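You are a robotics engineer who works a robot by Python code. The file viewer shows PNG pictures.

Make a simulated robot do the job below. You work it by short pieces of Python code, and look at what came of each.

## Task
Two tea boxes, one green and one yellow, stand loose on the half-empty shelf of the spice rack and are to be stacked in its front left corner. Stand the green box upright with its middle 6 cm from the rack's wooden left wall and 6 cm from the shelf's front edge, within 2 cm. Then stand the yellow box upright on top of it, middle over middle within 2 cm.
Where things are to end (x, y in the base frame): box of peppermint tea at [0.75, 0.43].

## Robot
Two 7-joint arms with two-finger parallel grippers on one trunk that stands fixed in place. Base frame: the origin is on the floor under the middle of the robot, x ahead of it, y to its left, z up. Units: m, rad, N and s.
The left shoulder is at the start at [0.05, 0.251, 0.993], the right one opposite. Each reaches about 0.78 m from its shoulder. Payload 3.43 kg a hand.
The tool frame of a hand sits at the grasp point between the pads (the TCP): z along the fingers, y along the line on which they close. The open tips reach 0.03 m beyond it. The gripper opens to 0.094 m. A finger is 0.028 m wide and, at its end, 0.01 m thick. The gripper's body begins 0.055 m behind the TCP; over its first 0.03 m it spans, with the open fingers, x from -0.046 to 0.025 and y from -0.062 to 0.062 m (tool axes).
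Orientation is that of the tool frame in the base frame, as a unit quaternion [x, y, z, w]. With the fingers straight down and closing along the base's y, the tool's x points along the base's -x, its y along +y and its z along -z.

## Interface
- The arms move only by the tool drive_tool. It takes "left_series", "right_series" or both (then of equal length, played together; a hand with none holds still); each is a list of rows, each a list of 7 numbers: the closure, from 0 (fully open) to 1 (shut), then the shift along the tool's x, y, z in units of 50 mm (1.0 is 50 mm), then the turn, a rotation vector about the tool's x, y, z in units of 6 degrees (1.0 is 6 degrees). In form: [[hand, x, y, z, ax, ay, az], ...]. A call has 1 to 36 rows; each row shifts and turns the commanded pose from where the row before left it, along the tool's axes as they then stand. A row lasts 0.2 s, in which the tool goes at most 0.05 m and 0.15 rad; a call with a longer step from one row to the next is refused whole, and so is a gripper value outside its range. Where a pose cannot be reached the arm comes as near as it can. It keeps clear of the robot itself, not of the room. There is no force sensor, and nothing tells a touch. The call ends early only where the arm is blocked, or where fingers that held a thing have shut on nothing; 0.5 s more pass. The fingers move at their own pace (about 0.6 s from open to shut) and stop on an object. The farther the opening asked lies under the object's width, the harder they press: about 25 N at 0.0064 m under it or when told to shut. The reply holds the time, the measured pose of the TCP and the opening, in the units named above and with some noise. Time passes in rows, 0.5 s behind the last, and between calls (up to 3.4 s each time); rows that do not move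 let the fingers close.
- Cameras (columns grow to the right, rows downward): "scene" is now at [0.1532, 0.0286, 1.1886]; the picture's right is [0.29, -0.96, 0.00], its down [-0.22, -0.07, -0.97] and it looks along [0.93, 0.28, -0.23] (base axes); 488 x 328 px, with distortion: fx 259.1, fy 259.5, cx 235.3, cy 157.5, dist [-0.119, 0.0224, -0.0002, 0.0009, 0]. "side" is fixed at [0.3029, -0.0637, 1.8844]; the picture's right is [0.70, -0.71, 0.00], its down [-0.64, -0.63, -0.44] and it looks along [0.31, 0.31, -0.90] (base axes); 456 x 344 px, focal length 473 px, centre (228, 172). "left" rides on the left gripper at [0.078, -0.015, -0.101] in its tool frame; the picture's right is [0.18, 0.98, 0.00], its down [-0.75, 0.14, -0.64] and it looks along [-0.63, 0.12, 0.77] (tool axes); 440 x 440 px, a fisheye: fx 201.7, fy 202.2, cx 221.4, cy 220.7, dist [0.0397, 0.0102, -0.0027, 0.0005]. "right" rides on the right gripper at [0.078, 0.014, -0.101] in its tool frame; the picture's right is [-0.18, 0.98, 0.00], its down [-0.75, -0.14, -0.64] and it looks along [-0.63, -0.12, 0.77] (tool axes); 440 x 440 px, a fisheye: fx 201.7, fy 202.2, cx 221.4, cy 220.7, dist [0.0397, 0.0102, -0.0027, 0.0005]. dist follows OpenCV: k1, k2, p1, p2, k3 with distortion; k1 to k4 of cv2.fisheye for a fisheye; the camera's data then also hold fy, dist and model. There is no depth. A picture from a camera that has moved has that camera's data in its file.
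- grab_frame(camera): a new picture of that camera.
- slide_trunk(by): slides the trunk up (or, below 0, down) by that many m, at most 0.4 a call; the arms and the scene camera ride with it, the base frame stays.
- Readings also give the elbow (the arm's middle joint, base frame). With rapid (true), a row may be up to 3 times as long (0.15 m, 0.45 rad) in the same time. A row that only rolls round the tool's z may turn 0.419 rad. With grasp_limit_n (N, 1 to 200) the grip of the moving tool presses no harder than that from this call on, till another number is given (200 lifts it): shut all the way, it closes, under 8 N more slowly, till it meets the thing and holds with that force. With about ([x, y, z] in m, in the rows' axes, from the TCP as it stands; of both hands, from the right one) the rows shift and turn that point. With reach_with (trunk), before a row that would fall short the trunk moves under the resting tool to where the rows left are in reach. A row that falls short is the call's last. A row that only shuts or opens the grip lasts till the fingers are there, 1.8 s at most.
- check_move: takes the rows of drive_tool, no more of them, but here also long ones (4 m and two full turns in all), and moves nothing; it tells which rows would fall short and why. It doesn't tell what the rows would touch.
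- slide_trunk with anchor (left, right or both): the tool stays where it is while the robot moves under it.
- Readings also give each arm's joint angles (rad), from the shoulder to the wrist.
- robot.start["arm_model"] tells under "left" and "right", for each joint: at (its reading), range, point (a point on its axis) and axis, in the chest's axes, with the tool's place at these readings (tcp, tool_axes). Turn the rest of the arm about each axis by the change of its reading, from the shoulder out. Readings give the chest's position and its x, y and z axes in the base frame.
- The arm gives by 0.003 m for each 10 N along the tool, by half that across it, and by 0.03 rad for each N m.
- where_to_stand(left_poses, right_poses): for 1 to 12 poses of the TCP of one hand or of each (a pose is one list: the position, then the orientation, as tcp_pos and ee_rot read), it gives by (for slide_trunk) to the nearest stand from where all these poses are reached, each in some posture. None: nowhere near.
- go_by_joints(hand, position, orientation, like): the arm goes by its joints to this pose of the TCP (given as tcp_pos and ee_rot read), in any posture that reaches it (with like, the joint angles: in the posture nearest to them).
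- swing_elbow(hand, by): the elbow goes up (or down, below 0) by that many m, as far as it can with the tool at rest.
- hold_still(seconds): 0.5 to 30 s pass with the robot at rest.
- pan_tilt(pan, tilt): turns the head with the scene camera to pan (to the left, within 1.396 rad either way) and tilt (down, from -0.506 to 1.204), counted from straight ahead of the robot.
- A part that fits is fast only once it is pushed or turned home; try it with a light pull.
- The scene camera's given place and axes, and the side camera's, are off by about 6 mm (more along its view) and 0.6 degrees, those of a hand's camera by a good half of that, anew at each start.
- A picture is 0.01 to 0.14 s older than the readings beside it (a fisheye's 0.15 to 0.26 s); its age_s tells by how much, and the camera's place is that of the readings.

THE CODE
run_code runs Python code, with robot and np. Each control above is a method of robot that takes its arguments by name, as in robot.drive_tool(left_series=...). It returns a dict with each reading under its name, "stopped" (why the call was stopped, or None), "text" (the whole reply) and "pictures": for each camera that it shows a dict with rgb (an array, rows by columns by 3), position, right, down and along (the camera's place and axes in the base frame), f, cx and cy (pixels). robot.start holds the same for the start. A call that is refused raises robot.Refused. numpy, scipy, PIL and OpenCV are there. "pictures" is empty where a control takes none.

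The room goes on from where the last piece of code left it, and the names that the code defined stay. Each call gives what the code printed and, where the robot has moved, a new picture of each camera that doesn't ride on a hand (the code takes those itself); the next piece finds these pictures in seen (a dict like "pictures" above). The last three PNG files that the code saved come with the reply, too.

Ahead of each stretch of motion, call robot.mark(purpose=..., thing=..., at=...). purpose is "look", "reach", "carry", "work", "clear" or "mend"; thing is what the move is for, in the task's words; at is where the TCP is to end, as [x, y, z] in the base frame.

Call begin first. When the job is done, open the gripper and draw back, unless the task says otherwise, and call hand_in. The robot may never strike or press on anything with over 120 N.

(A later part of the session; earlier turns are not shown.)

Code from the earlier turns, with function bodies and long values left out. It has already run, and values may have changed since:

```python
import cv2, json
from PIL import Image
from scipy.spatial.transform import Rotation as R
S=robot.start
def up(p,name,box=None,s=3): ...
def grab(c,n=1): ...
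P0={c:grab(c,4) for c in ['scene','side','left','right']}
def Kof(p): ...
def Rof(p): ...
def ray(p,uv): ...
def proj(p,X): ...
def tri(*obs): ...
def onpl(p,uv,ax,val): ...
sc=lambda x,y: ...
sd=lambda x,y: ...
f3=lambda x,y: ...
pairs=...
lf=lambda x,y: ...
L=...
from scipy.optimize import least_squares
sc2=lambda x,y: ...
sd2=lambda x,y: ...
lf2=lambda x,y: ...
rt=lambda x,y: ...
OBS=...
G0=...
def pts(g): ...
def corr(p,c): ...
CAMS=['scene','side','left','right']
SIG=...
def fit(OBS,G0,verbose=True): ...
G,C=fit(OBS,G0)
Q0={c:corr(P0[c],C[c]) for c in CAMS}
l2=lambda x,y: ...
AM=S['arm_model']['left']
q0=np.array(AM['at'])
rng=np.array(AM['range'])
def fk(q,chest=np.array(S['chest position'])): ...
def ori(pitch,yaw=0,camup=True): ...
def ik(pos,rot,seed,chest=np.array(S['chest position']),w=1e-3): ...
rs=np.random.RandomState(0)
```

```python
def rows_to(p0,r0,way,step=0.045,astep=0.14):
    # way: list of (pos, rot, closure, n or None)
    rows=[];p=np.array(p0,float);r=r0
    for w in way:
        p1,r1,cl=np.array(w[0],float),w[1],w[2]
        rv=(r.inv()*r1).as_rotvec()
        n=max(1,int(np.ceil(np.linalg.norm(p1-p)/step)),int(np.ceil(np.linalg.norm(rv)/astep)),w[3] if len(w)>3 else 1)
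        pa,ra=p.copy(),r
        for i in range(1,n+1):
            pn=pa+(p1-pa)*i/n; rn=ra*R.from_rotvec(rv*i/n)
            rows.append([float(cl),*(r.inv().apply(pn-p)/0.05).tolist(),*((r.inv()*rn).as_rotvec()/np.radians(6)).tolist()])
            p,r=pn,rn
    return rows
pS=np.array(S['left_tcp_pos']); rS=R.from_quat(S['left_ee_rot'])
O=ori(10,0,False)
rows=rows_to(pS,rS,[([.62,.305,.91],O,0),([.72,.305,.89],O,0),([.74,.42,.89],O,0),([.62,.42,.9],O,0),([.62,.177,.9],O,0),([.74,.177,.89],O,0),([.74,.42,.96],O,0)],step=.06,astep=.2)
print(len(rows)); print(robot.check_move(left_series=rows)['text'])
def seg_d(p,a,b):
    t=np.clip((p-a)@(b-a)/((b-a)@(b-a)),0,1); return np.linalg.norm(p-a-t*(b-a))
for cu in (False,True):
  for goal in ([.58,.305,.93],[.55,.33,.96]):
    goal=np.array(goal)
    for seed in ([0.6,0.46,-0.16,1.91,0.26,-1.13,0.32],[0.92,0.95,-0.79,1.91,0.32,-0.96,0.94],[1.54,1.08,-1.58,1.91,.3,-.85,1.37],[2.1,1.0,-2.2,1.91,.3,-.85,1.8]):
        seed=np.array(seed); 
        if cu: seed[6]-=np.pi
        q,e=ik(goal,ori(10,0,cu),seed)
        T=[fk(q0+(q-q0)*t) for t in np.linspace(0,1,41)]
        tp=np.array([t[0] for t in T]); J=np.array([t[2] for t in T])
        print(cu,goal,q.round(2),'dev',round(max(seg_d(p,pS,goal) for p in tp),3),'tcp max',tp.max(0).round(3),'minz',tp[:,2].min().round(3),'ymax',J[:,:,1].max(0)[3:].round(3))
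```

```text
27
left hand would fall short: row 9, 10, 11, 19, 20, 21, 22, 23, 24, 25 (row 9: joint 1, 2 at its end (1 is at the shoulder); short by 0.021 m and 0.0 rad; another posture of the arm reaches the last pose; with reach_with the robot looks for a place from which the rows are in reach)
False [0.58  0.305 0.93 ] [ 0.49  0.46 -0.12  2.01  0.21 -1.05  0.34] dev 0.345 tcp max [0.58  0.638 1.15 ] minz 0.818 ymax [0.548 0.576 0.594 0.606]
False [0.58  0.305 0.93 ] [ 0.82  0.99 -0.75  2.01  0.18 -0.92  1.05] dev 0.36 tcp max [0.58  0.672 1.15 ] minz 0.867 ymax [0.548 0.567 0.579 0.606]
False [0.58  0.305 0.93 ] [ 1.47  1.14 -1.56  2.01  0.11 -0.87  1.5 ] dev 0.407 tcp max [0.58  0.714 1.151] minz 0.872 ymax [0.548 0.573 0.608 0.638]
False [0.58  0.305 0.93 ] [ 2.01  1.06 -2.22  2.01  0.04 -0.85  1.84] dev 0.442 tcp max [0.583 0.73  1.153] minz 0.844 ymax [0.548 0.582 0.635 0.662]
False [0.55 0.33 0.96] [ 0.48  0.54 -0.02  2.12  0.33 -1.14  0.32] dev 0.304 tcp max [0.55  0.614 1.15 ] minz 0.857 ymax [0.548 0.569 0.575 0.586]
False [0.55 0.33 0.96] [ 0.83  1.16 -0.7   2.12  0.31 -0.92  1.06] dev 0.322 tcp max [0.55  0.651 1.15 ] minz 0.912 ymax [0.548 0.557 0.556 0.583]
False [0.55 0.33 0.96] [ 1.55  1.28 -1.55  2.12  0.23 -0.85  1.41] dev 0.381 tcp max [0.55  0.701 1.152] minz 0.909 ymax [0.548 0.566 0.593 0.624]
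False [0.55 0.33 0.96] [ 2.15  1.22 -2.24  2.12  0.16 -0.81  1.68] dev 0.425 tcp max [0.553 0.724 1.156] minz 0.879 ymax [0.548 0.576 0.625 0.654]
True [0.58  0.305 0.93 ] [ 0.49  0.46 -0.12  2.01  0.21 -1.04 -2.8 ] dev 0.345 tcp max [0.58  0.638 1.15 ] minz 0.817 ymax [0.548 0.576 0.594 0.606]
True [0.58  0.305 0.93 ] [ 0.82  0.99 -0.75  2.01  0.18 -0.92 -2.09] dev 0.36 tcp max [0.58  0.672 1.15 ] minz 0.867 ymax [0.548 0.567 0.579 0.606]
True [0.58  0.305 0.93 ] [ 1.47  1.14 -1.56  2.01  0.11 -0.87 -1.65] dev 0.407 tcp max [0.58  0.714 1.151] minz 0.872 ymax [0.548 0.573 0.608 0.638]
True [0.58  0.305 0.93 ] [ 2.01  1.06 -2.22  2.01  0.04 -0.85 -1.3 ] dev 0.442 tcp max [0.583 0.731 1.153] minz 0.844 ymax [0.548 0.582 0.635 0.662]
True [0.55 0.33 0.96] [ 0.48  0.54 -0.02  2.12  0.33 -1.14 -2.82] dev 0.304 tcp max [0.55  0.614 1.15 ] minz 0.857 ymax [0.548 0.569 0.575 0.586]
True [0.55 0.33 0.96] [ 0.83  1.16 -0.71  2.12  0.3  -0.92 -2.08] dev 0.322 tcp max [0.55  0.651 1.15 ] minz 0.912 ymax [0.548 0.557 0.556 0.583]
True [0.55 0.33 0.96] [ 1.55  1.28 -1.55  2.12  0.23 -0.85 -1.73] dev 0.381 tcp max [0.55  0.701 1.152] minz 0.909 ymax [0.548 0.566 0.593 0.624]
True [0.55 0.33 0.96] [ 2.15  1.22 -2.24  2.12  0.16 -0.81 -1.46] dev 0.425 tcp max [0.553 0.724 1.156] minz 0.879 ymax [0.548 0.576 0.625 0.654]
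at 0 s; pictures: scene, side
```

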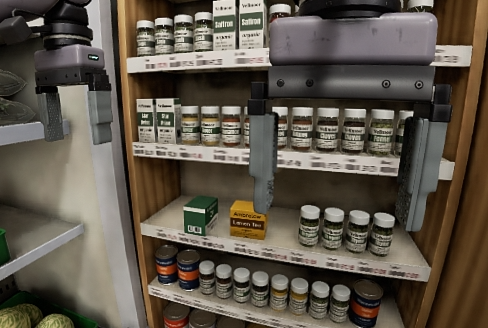

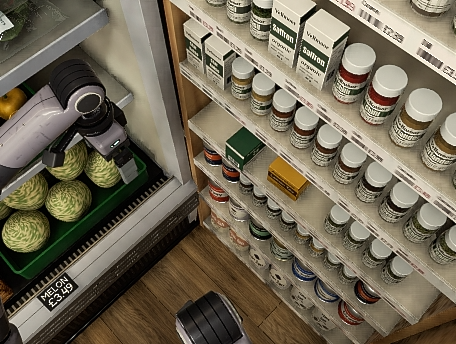

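```python
O=ori(6,0,False)
goal=np.array([.615,.305,.905])
qg,e=ik(goal,O,np.array([0.62,0.55,-0.25,1.85,0.26,-1.1,0.4])); print(qg,e,fk(qg)[2][3])
def path(qm,n=10):
    return [fk(q0+(qm-q0)*t) for t in np.linspace(0,1,n+1)]+[fk(qm+(qg-qm)*t) for t in np.linspace(0,1,n+1)[1:]]
def r(qm):
    T=path(qm); tp=np.array([t[0] for t in T])
    rr=[R.from_matrix(a[1].T@b[1]).as_rotvec()*.12 for a,b in zip(T,T[1:])]
    return np.r_[np.diff(tp,axis=0).ravel(),np.ravel(rr),0.004*(qm-(q0+qg)/2)]
s=least_squares(r,(q0+qg)/2,bounds=(rng[:,0]+.12,rng[:,1]-.12)); qm=s.x; print(qm)
for t in path(qm): print(t[0].round(3),t[1][:,2].round(2),t[1][:,0].round(2),'elb',t[2][3].round(3),'wr',t[2][5].round(3))
```

```text
[ 0.5032  0.4866 -0.2141  1.8447  0.12   -0.8089  0.4386] 2.425573986775979e-06 [0.1954 0.3853 0.7709]
[ 0.2409  2.1901 -0.2525  2.0995  2.6523 -0.1614 -0.3418]
[0.433 0.371 1.15 ] [ 0.  0. -1.] [-1. -0. -0.] elb [0.176 0.407 1.215] wr [0.433 0.371 1.34 ]
[0.445 0.376 1.138] [ 0.12 -0.02 -0.99] [-0.99  0.05 -0.12] elb [0.159 0.417 1.216] wr [0.423 0.381 1.326]
[0.456 0.381 1.124] [ 0.23 -0.05 -0.97] [-0.97  0.09 -0.23] elb [0.142 0.427 1.216] wr [0.413 0.391 1.309]
[0.465 0.384 1.11 ] [ 0.33 -0.1  -0.94] [-0.93  0.12 -0.34] elb [0.125 0.436 1.214] wr [0.402 0.402 1.288]
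[0.471 0.385 1.095] [ 0.42 -0.14 -0.89] [-0.88  0.14 -0.44] elb [0.109 0.446 1.211] wr [0.39  0.413 1.265]
[0.476 0.385 1.081] [ 0.51 -0.2  -0.84] [-0.83  0.15 -0.54] elb [0.093 0.455 1.206] wr [0.378 0.422 1.24 ]
[0.478 0.383 1.067] [ 0.6  -0.25 -0.76] [-0.76  0.14 -0.64] elb [0.078 0.464 1.2  ] wr [0.365 0.43  1.213]
[0.478 0.38  1.055] [ 0.67 -0.29 -0.68] [-0.68  0.11 -0.72] elb [0.064 0.472 1.192] wr [0.35  0.435 1.184]
[0.476 0.375 1.044] [ 0.74 -0.33 -0.59] [-0.6   0.07 -0.79] elb [0.051 0.48  1.183] wr [0.335 0.437 1.155]
[0.471 0.369 1.034] [ 0.8  -0.35 -0.49] [-0.52  0.01 -0.86] elb [0.04  0.488 1.173] wr [0.319 0.435 1.127]
[0.465 0.362 1.025] [ 0.85 -0.35 -0.39] [-0.43 -0.06 -0.9 ] elb [0.029 0.495 1.162] wr [0.303 0.429 1.099]
[0.47  0.362 1.01 ] [ 0.84 -0.41 -0.36] [-0.4  -0.01 -0.92] elb [0.036 0.52  1.119] wr [0.31  0.439 1.079]
[0.478 0.361 0.994] [ 0.83 -0.44 -0.34] [-0.36  0.03 -0.93] elb [0.047 0.538 1.073] wr [0.32  0.445 1.058]
[0.489 0.361 0.976] [ 0.83 -0.45 -0.32] [-0.32  0.06 -0.94] elb [0.06  0.546 1.026] wr [0.331 0.446 1.036]
[0.505 0.359 0.958] [ 0.85 -0.44 -0.29] [-0.28  0.09 -0.96] elb [0.077 0.547 0.978] wr [0.343 0.442 1.014]
[0.523 0.355 0.942] [ 0.87 -0.41 -0.26] [-0.24  0.1  -0.96] elb [0.095 0.539 0.933] wr [0.357 0.433 0.992]
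[0.543 0.35  0.928] [ 0.9  -0.36 -0.23] [-0.21  0.11 -0.97] elb [0.115 0.522 0.89 ] wr [0.372 0.417 0.972]
[0.564 0.342 0.917] [ 0.94 -0.29 -0.2 ] [-0.18  0.1  -0.98] elb [0.136 0.498 0.851] wr [0.386 0.397 0.955]
[0.584 0.332 0.909] [ 0.96 -0.2  -0.16] [-0.15  0.08 -0.99] elb [0.157 0.466 0.818] wr [0.401 0.371 0.94 ]
[0.601 0.32  0.905] [ 0.99 -0.11 -0.13] [-0.13  0.04 -0.99] elb [0.177 0.428 0.791] wr [0.414 0.34  0.93 ]
[0.615 0.305 0.905] [ 0.99 -0.   -0.1 ] [-0.1   0.   -0.99] elb [0.195 0.385 0.771] wr [0.426 0.305 0.925]
at 0 s; pictures: none, as the robot has not moved
```

```python
robot.mark(purpose='reach',thing='green tea box',at=[.723,.305,.888])
pm,Mm,_=fk(qm)
r1=robot.go_by_joints(hand='left',position=pm.tolist(),orientation=R.from_matrix(Mm).as_quat().tolist(),like=qm.tolist())
print(r1['text'])
qa=np.array(r1['left_joint angles'])
for t in np.linspace(0,1,8):
    T=fk(qa+(qg-qa)*t); print(T[0].round(3),T[2][5].round(3))
H1=grab('left',3); up(H1,'a.png',None,3)
```

```text
t: 2.9
left_tcp_pos: [0.465, 0.3623, 1.0245]
left_ee_rot: [0.07, 0.831, -0.166, 0.527]
left_width: 0.0939
left_joint angles: [0.243, 2.175, -0.241, 2.096, 2.55, -0.175, -0.246]
left_elbow: [0.0305, 0.4994, 1.1604]
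right_tcp_pos: [0.3409, 0.0147, 1.1257]
right_ee_rot: [0.0, 1.0, 0.0, 0.001]
right_width: 0.094
right_joint angles: [2.246, 0.01, -1.318, 1.18, -0.984, 2.011, -1.749]
right_elbow: [0.2794, -0.2374, 1.1803]
trunk travel left (down, up): [-0.209, 0.223]
chest position: [0.0005, -0.001, 0.9937]
chest axes: [[1.0, 0.0, -0.0001], [0.0, 1.0, -0.0001], [0.0001, 0.0001, 1.0]]
head pan, tilt: [0.293, 0.232]
[0.465 0.362 1.026] [0.304 0.428 1.1  ]
[0.474 0.363 1.004] [0.315 0.442 1.071]
[0.49  0.364 0.979] [0.33  0.446 1.04 ]
[0.512 0.362 0.955] [0.348 0.44  1.008]
[0.54  0.355 0.933] [0.368 0.422 0.978]
[0.569 0.344 0.917] [0.389 0.393 0.953]
[0.595 0.327 0.907] [0.409 0.354 0.934]
[0.615 0.305 0.905] [0.426 0.305 0.925]
at 3 s; pictures: scene, side, a.png
```

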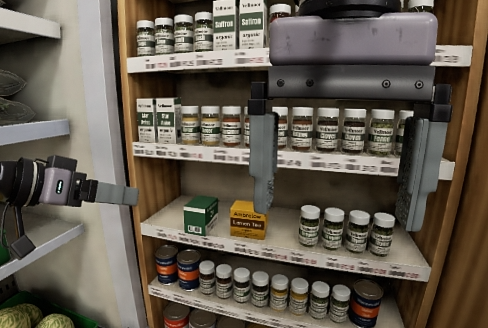

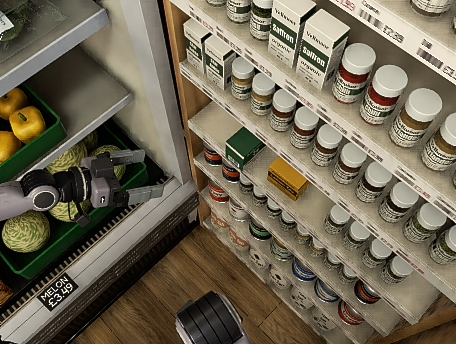

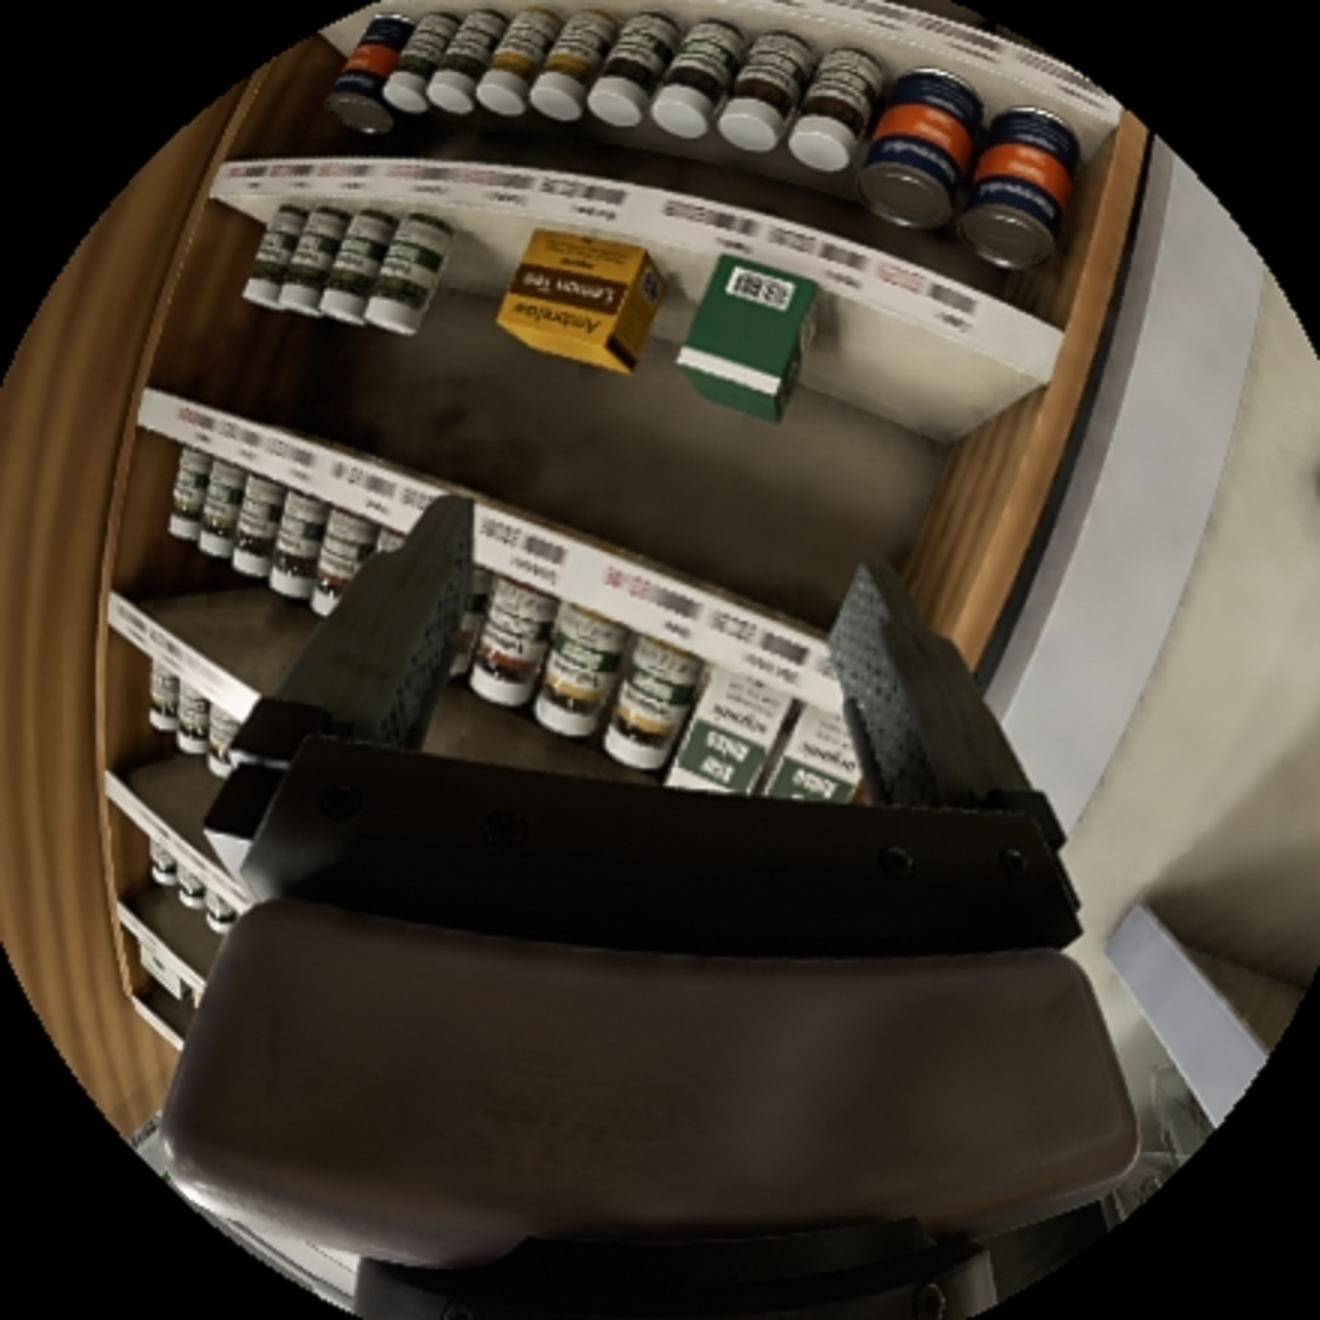

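```python
r2=robot.go_by_joints(hand='left',position=goal.tolist(),orientation=O.as_quat().tolist(),like=qg.tolist())
print(r2['text'])
H2=grab('left',4)
def overlay(p,g,name,box,s,cam=None):
    im=np.array(Image.fromarray(p['rgb']).crop(box).resize(((box[2]-box[0])*s,(box[3]-box[1])*s),Image.BICUBIC))
    im=(255*(im/255.)**0.75).astype(np.uint8)
    q=corr(p,C[cam]) if cam else p
    if g:
      for k,X in pts(g).items():
        u=(proj(q,X)[0]+.5-box[:2])*s
        if np.abs(u).max()<5000: cv2.circle(im,(int(round(u[0])),int(round(u[1]))),2,(255,0,255),-1)
    Image.fromarray(im).save(name)
overlay(H1,G,'a.png',(155,60,365,165),8,'left'); overlay(H2,G,'b.png',(0,0,440,440),3,'left')
```

```text
t: 6.9
left_tcp_pos: [0.6154, 0.3048, 0.9043]
left_ee_rot: [0.0, 0.745, 0.003, 0.667]
left_width: 0.0939
left_joint angles: [1.096, 1.011, -1.194, 1.843, -0.059, -0.796, 1.41]
left_elbow: [0.2088, 0.492, 0.918]
right_tcp_pos: [0.3411, 0.0144, 1.1257]
right_ee_rot: [0.0, 1.0, 0.0, 0.001]
right_width: 0.094
right_joint angles: [2.246, 0.01, -1.318, 1.178, -0.984, 2.011, -1.749]
right_elbow: [0.2794, -0.2374, 1.1803]
trunk travel left (down, up): [-0.209, 0.223]
chest position: [0.0006, -0.0011, 0.9935]
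chest axes: [[1.0, 0.0, -0.0001], [0.0, 1.0, 0.0], [0.0001, 0.0, 1.0]]
head pan, tilt: [0.293, 0.232]
at 7 s; pictures: scene, side, a.png, b.png
```

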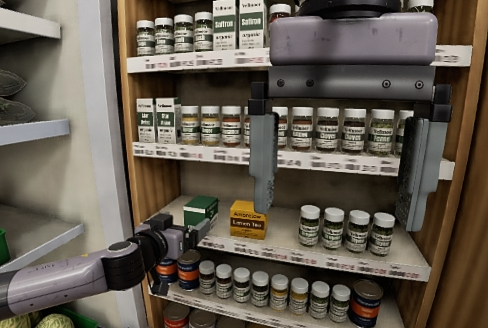

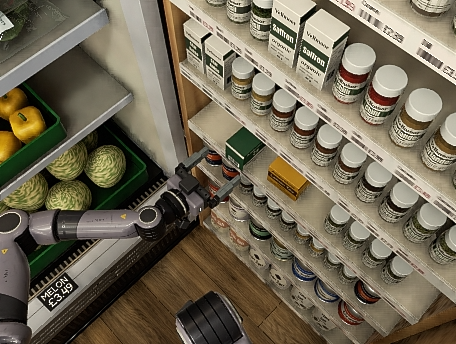

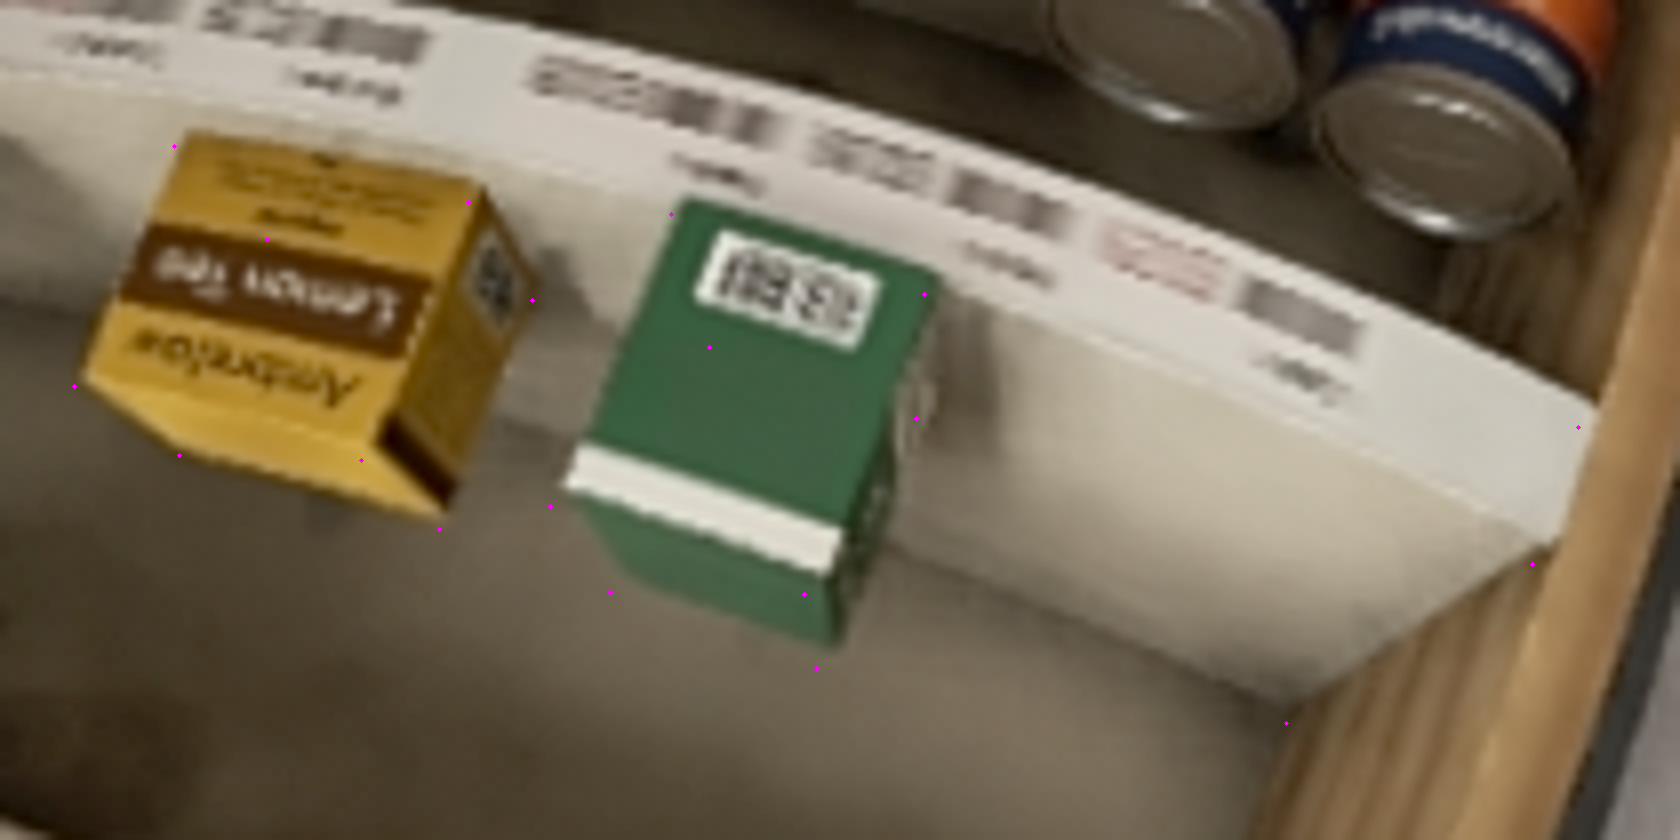

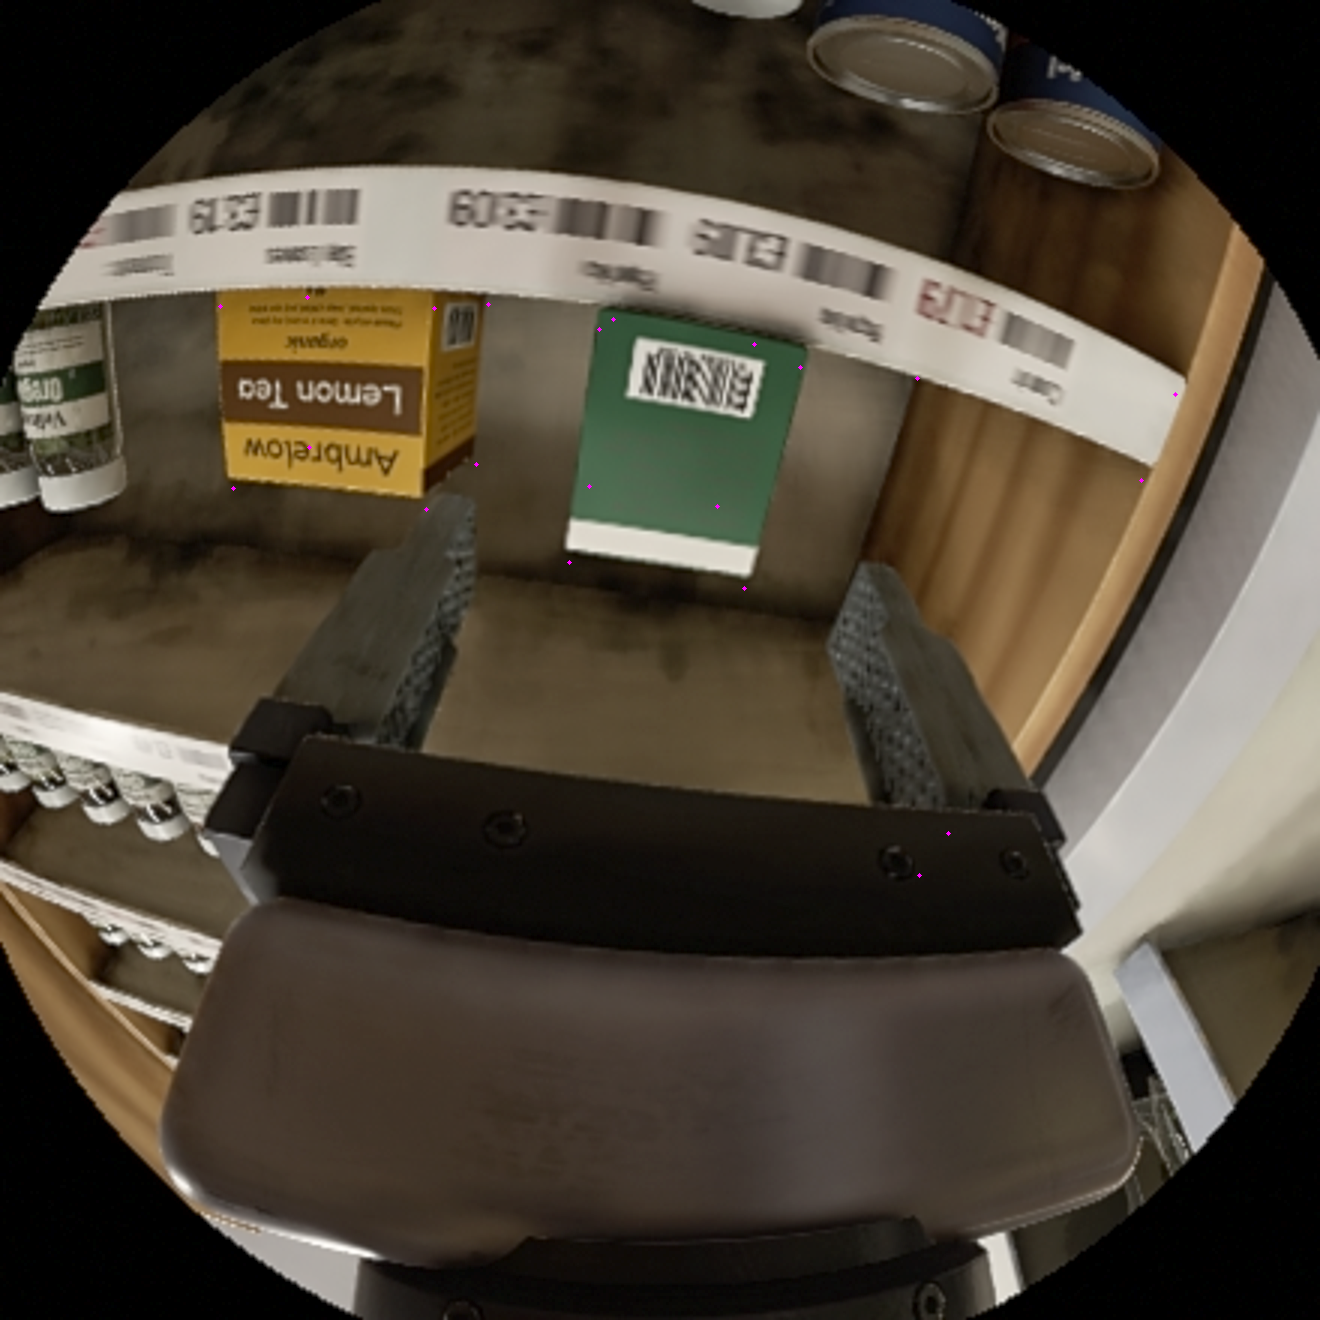

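```python
h1=lambda x,y:(155+x/8-.5,60+y/8-.5)
N=[('left',H1,k,h1(*v)) for k,v in dict(yBFR=(187,129),yBFL=(480,181),yBBL=(541,281),yTFR=(80,376),yTFL=(373,444),yTBL=(447,520),gBFR=(686,196),gBFL=(941,273),gTFR=(562,487),gTFL=(826,576),gTBL=(834,651),gTBR=(622,575),shelfFL=(1553,543),shelfFLbot=(1598,408),shelfBL=(1295,708)).items()]
N+=[('left',H1,k,f3(*v)) for k,v in dict(shelfFR=(209,196),shelfFRbot=(220,162),upFRbot=(146,389),upFR=(138,423)).items()]
N+=[('left',H2,k,f3(*v)) for k,v in dict(yTFR=(228,478),yTFL=(423,497),gBFR=(599,310),gBFL=(808,349),gTFR=(566,548),gTFL=(751,576),shelfFL=(1152,467),shelfFLbot=(1187,381)).items()]
OBS2=OBS+N
G,C=fit(OBS2,G)
overlay(H2,G,'a.png',(60,85,300,225),7,'left')
overlay(H2,G,'b.png',(280,70,440,270),6,'left')
def pose(r): return np.array(r['left_tcp_pos']),R.from_quat(r['left_ee_rot'])
p2,R2=pose(r2)
for y in (-.047,.047):
    for x in (.014,-.014):
        X=p2+R2.apply([x,y,.03]); print(x,y,(proj(corr(H2,C['left']),X)[0]+.5-(60,85))*7,(proj(H2,X)[0]+.5-(60,85))*7)
```

```text
sx 0.6939 +- 0.0008
sy 0.4793 +- 0.0014
sz 0.8438 +- 0.0014
syaw -0.0011 +- 0.0017
sw 0.7165 +- 0.0026
sd 0.2308 +- 0.003
lip 0.0352 +- 0.0004
uz 1.0744 +- 0.0013
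gx 0.7303 +- 0.0011
gy 0.3056 +- 0.0015
gyaw -0.0048 +- 0.007
gl 0.0832 +- 0.0018
gw 0.0596 +- 0.0004
gh 0.0736 +- 0.0004
yx 0.7465 +- 0.0012
yy 0.1774 +- 0.0017
yyaw 0.0482 +- 0.0081
yl 0.061 +- 0.0017
yw 0.0872 +- 0.0007
yh 0.0718 +- 0.0005
{'scene': array([-0.0007,  0.004 ,  0.0004,  0.0018, -0.0097, -0.0028]), 'side': array([-0.0028, -0.0014, -0.0033, -0.0056, -0.002 ,  0.002 ]), 'left': array([-0.    , -0.0023,  0.0035, -0.0013, -0.0035,  0.0052]), 'right': array([0., 0., 0., 0., 0., 0.])}
scene gTFR [-0.3117  0.917 ]
side gBFR [0.9199 0.598 ]
side upFL [-0.3466 -0.8173]
scene upFLbot [ 0.0323 -0.9662]
side yTFR [ 0.3958 -0.9924]
left gBFR [0.3867 0.8758]
left upFRbot [ 0.0952 -0.8258]
0.014 -0.047 [703.2354 560.0205] [711.4721 546.9347]
-0.014 -0.047 [701.465  792.1463] [706.9534 774.8413]
0.014 0.047 [1607.3554  707.9366] [1592.5838  696.8497]
-0.014 0.047 [1520.8626  911.8506] [1508.164   897.2785]
at 7 s; pictures: a.png, b.png
```

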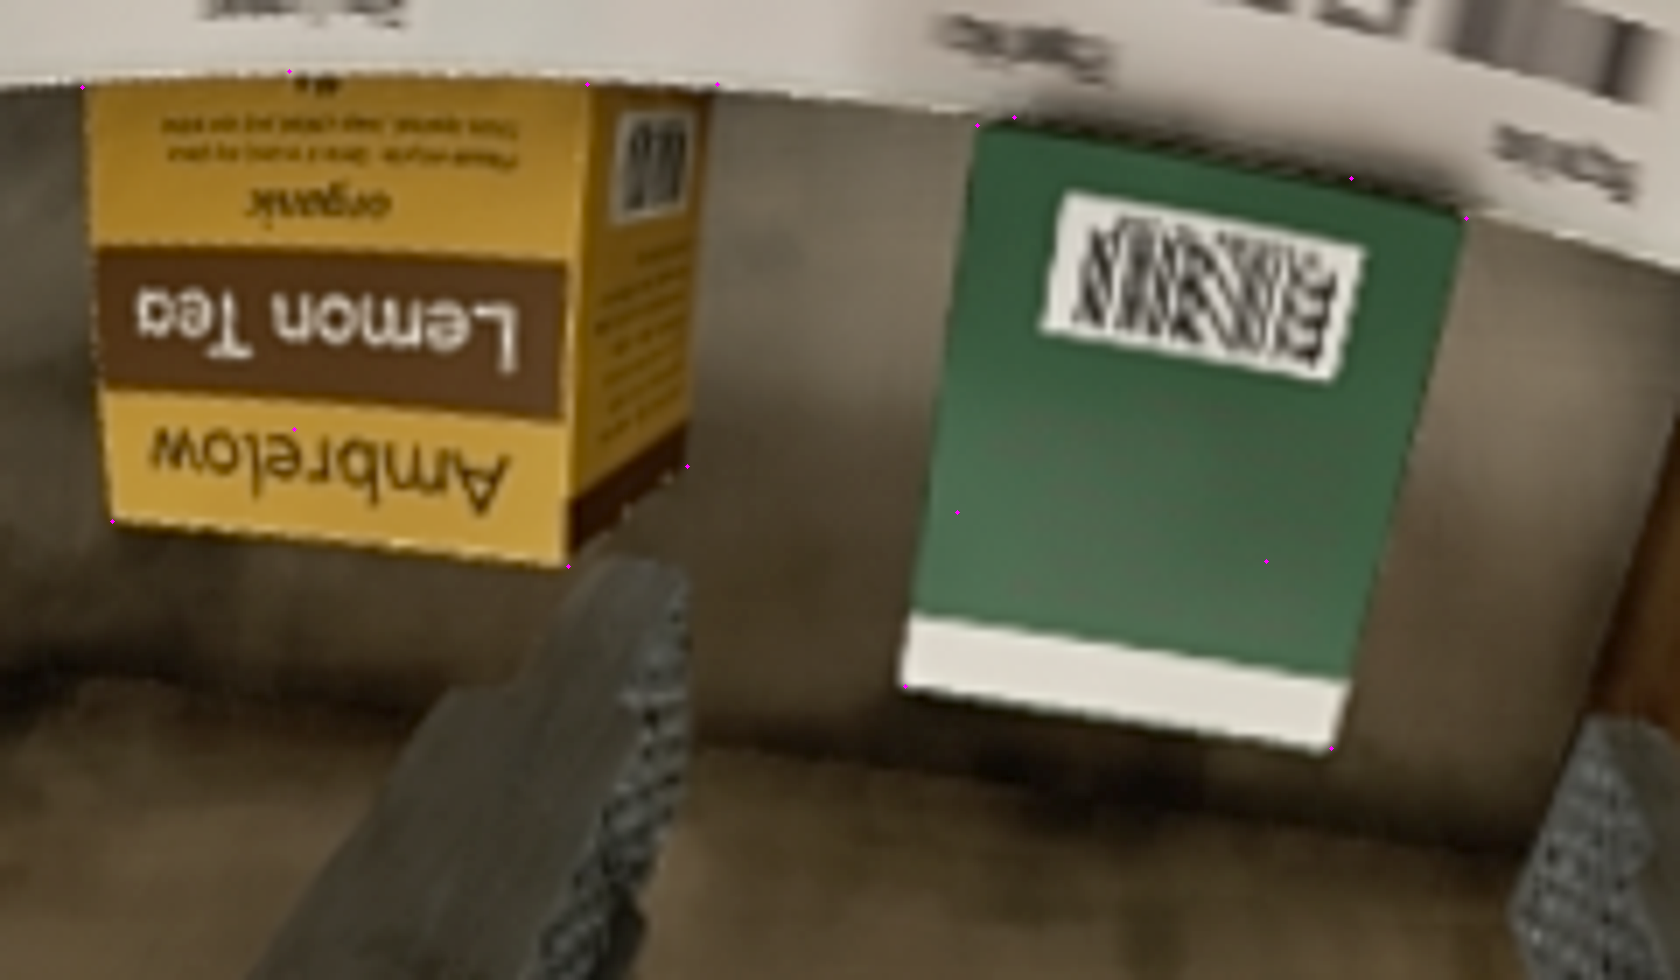

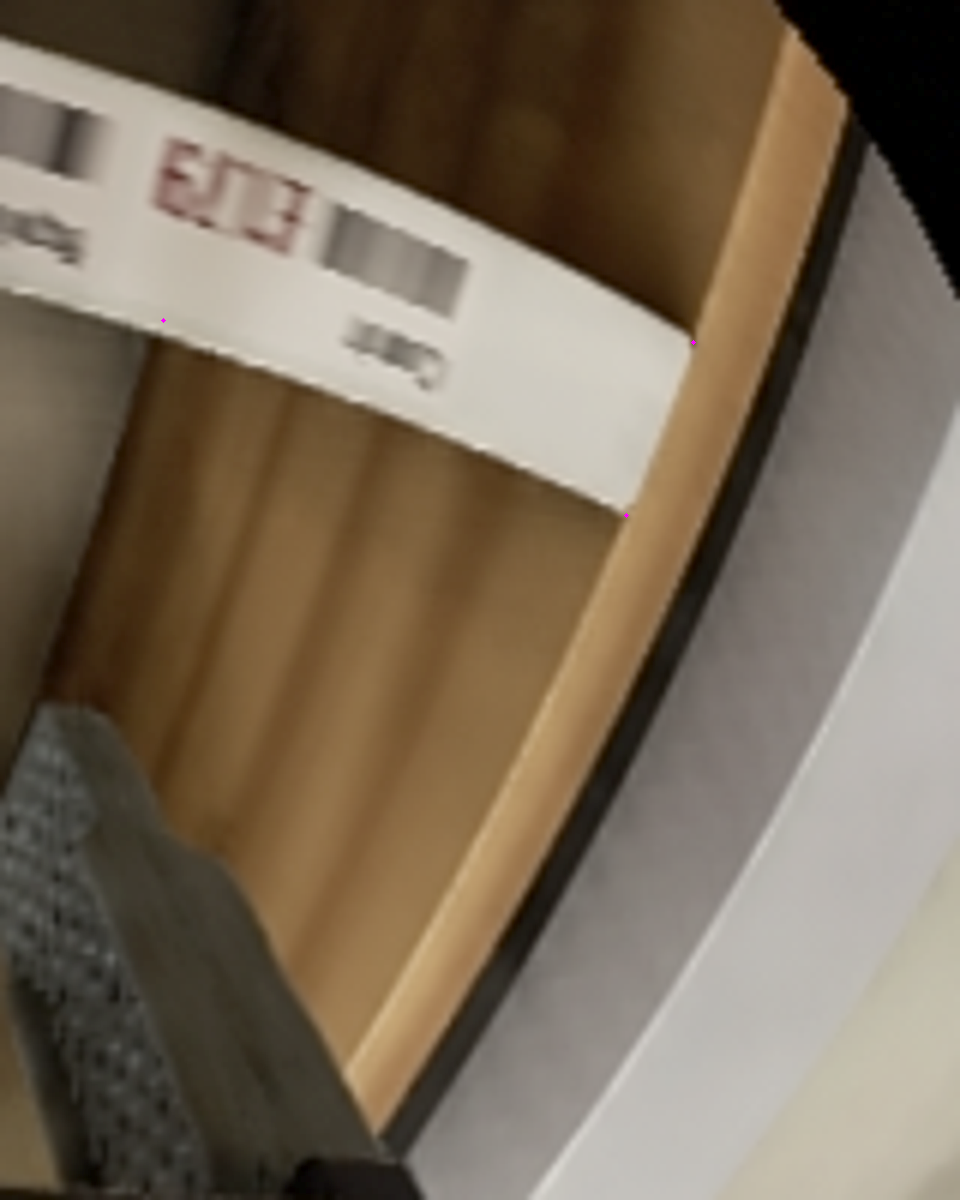

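```python
cmd=[goal.copy(),O]
def go(way,check=False,**kw):
    global cmd,last
    rows=rows_to(cmd[0],cmd[1],way)
    if check: print(robot.check_move(left_series=rows)['text']); return
    last=robot.drive_tool(left_series=rows,**kw)
    p,r=pose(last); cmd=[np.array(way[-1][0],float),way[-1][1]]
    print('stopped',last['stopped'],'pos',p,'err',p-cmd[0],'rot err',np.degrees((r*cmd[1].inv()).as_rotvec()),'w',last['left_width'],last['left_joint angles'],last['left_elbow'],last['chest position'])
    return last
gG=np.array([.726,.3065,.882])
go([([.66,.3065,.888],O,0,1),(gG,O,0,2),([.748,.421,.895],O,0,3),([.64,.41,.895],O,0),([.66,.177,.88],O,0),([.742,.177,.88],O,0),([.748,.413,.965],O,0)],check=True)
go([([.655,.3065,.889],O,0,2),([.715,.3065,.883],O,0,3),(gG,O,0,1),(gG,O,1,1)],grasp_limit_n=12)
H3=grab('left',3); overlay(H3,G,'a.png',(0,0,440,440),3,'left')
```

```text
every row is in reach
stopped None pos [0.7261 0.3057 0.8832] err [ 0.0001 -0.0008  0.0012] rot err [-0.1619  0.1619  0.0085] w 0.0 [1.183, 0.693, -1.215, 1.248, -0.094, -0.513, 1.384] [0.2742, 0.4285, 0.908] [0.0005, -0.0011, 0.9943]
at 14 s; pictures: scene, side, a.png
```

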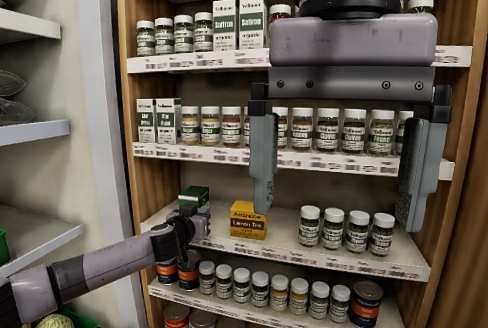

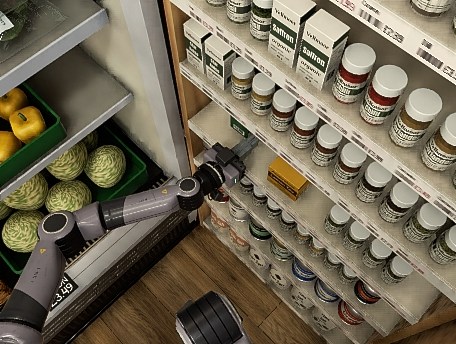

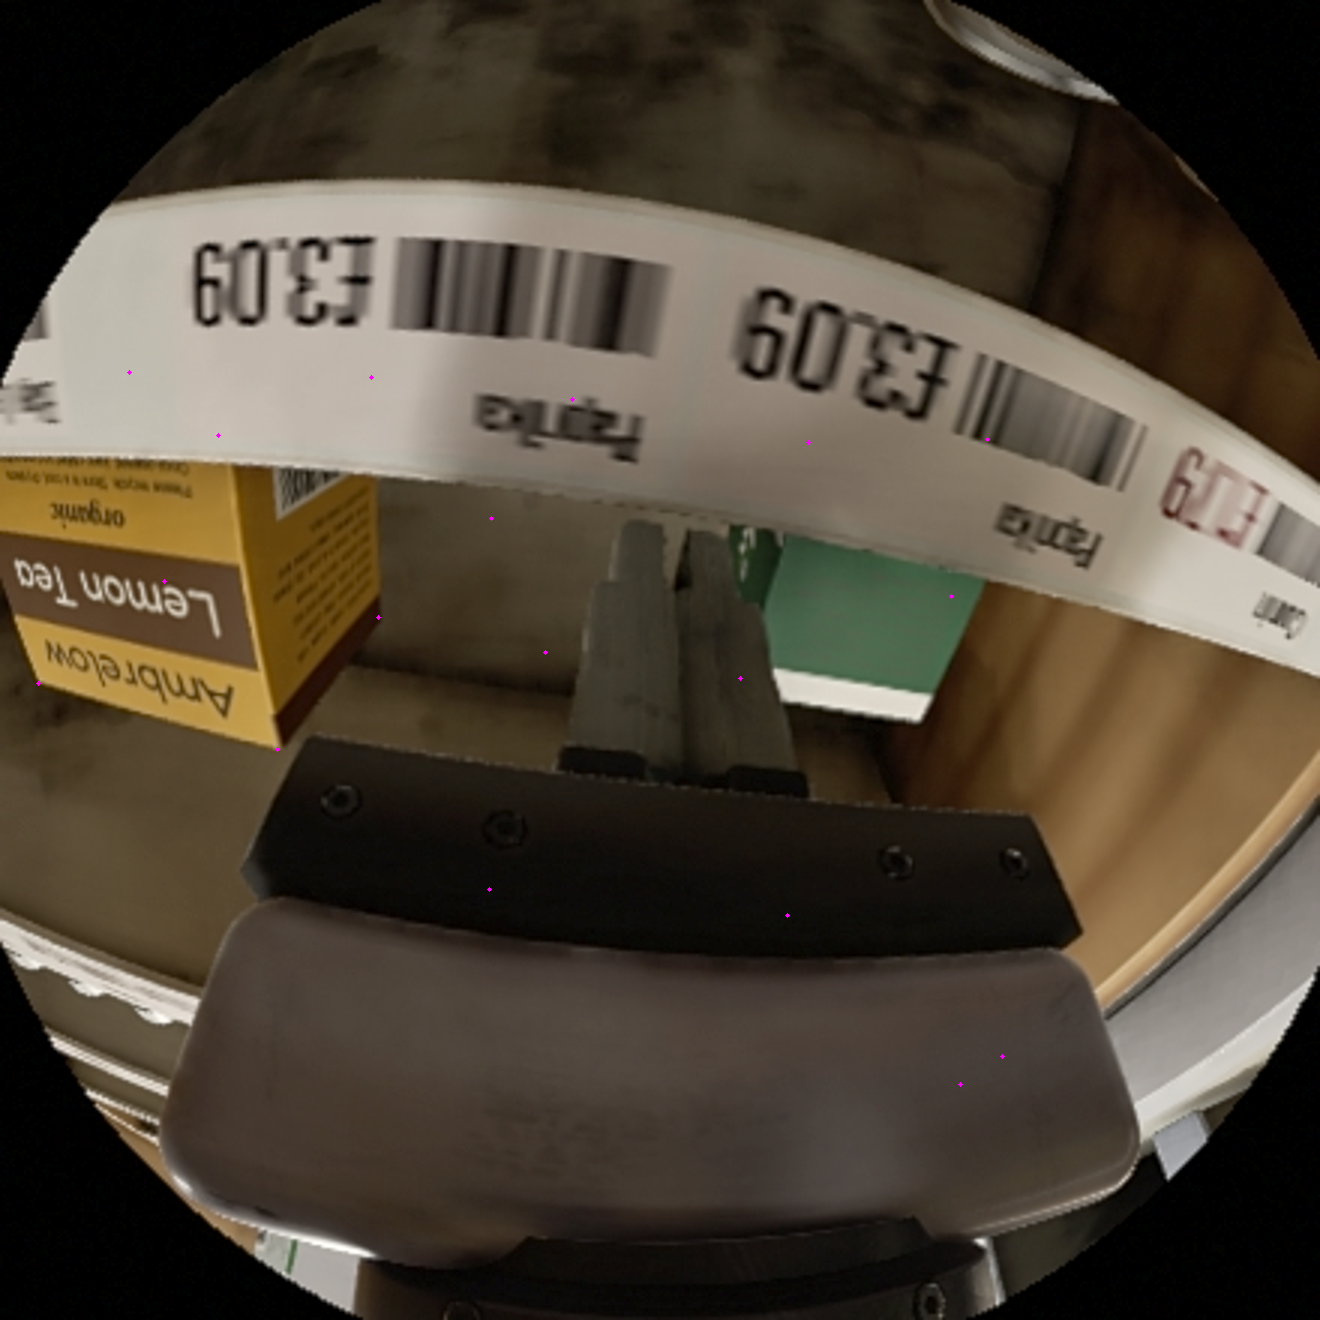

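```python
print(last['text'])
print(np.array(rows_to(goal,O,[([.655,.3065,.889],O,0,2),([.715,.3065,.883],O,0,3),(gG,O,0,1),(gG,O,1,1)])))
P3={c:grab(c,4) for c in ['scene','side','left']}
overlay(P3['scene'],G,'a.png',(125,170,285,260),9,'scene'); overlay(P3['side'],G,'b.png',(175,90,325,220),8,'side'); overlay(P3['left'],None,'c.png',(180,150,350,270),8)
```

```text
t: 13.6
left_tcp_pos: [0.7261, 0.3057, 0.8832]
left_ee_rot: [-0.001, 0.744, -0.001, 0.668]
left_width: 0.0
left_joint angles: [1.183, 0.693, -1.215, 1.248, -0.094, -0.513, 1.384]
left_elbow: [0.2742, 0.4285, 0.908]
right_tcp_pos: [0.3409, 0.0145, 1.1258]
right_ee_rot: [0.0, 1.0, 0.0, 0.001]
right_width: 0.094
right_joint angles: [2.246, 0.012, -1.318, 1.182, -0.984, 2.009, -1.747]
right_elbow: [0.2771, -0.2329, 1.1836]
left joints allow a turn about the tool's z of: [5.585, -3.84]
trunk travel left (down, up): [-0.209, 0.223]
chest position: [0.0005, -0.0011, 0.9943]
chest axes: [[1.0, 0.0, 0.0], [0.0, 1.0, 0.0], [0.0, 0.0, 1.0]]
head pan, tilt: [0.293, 0.232]
[[ 0.      0.1173  0.015   0.4145  0.      0.      0.    ]
 [ 0.      0.1173  0.015   0.4145  0.      0.      0.    ]
 [ 0.     -0.002   0.      0.402   0.      0.      0.    ]
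 [ 0.     -0.002   0.      0.402   0.      0.      0.    ]
 [ 0.     -0.002   0.      0.402   0.      0.      0.    ]
 [ 0.     -0.0031  0.      0.2209  0.      0.      0.    ]
 [ 1.      0.      0.      0.      0.      0.      0.    ]]
at 14 s; pictures: a.png, b.png, c.png
```

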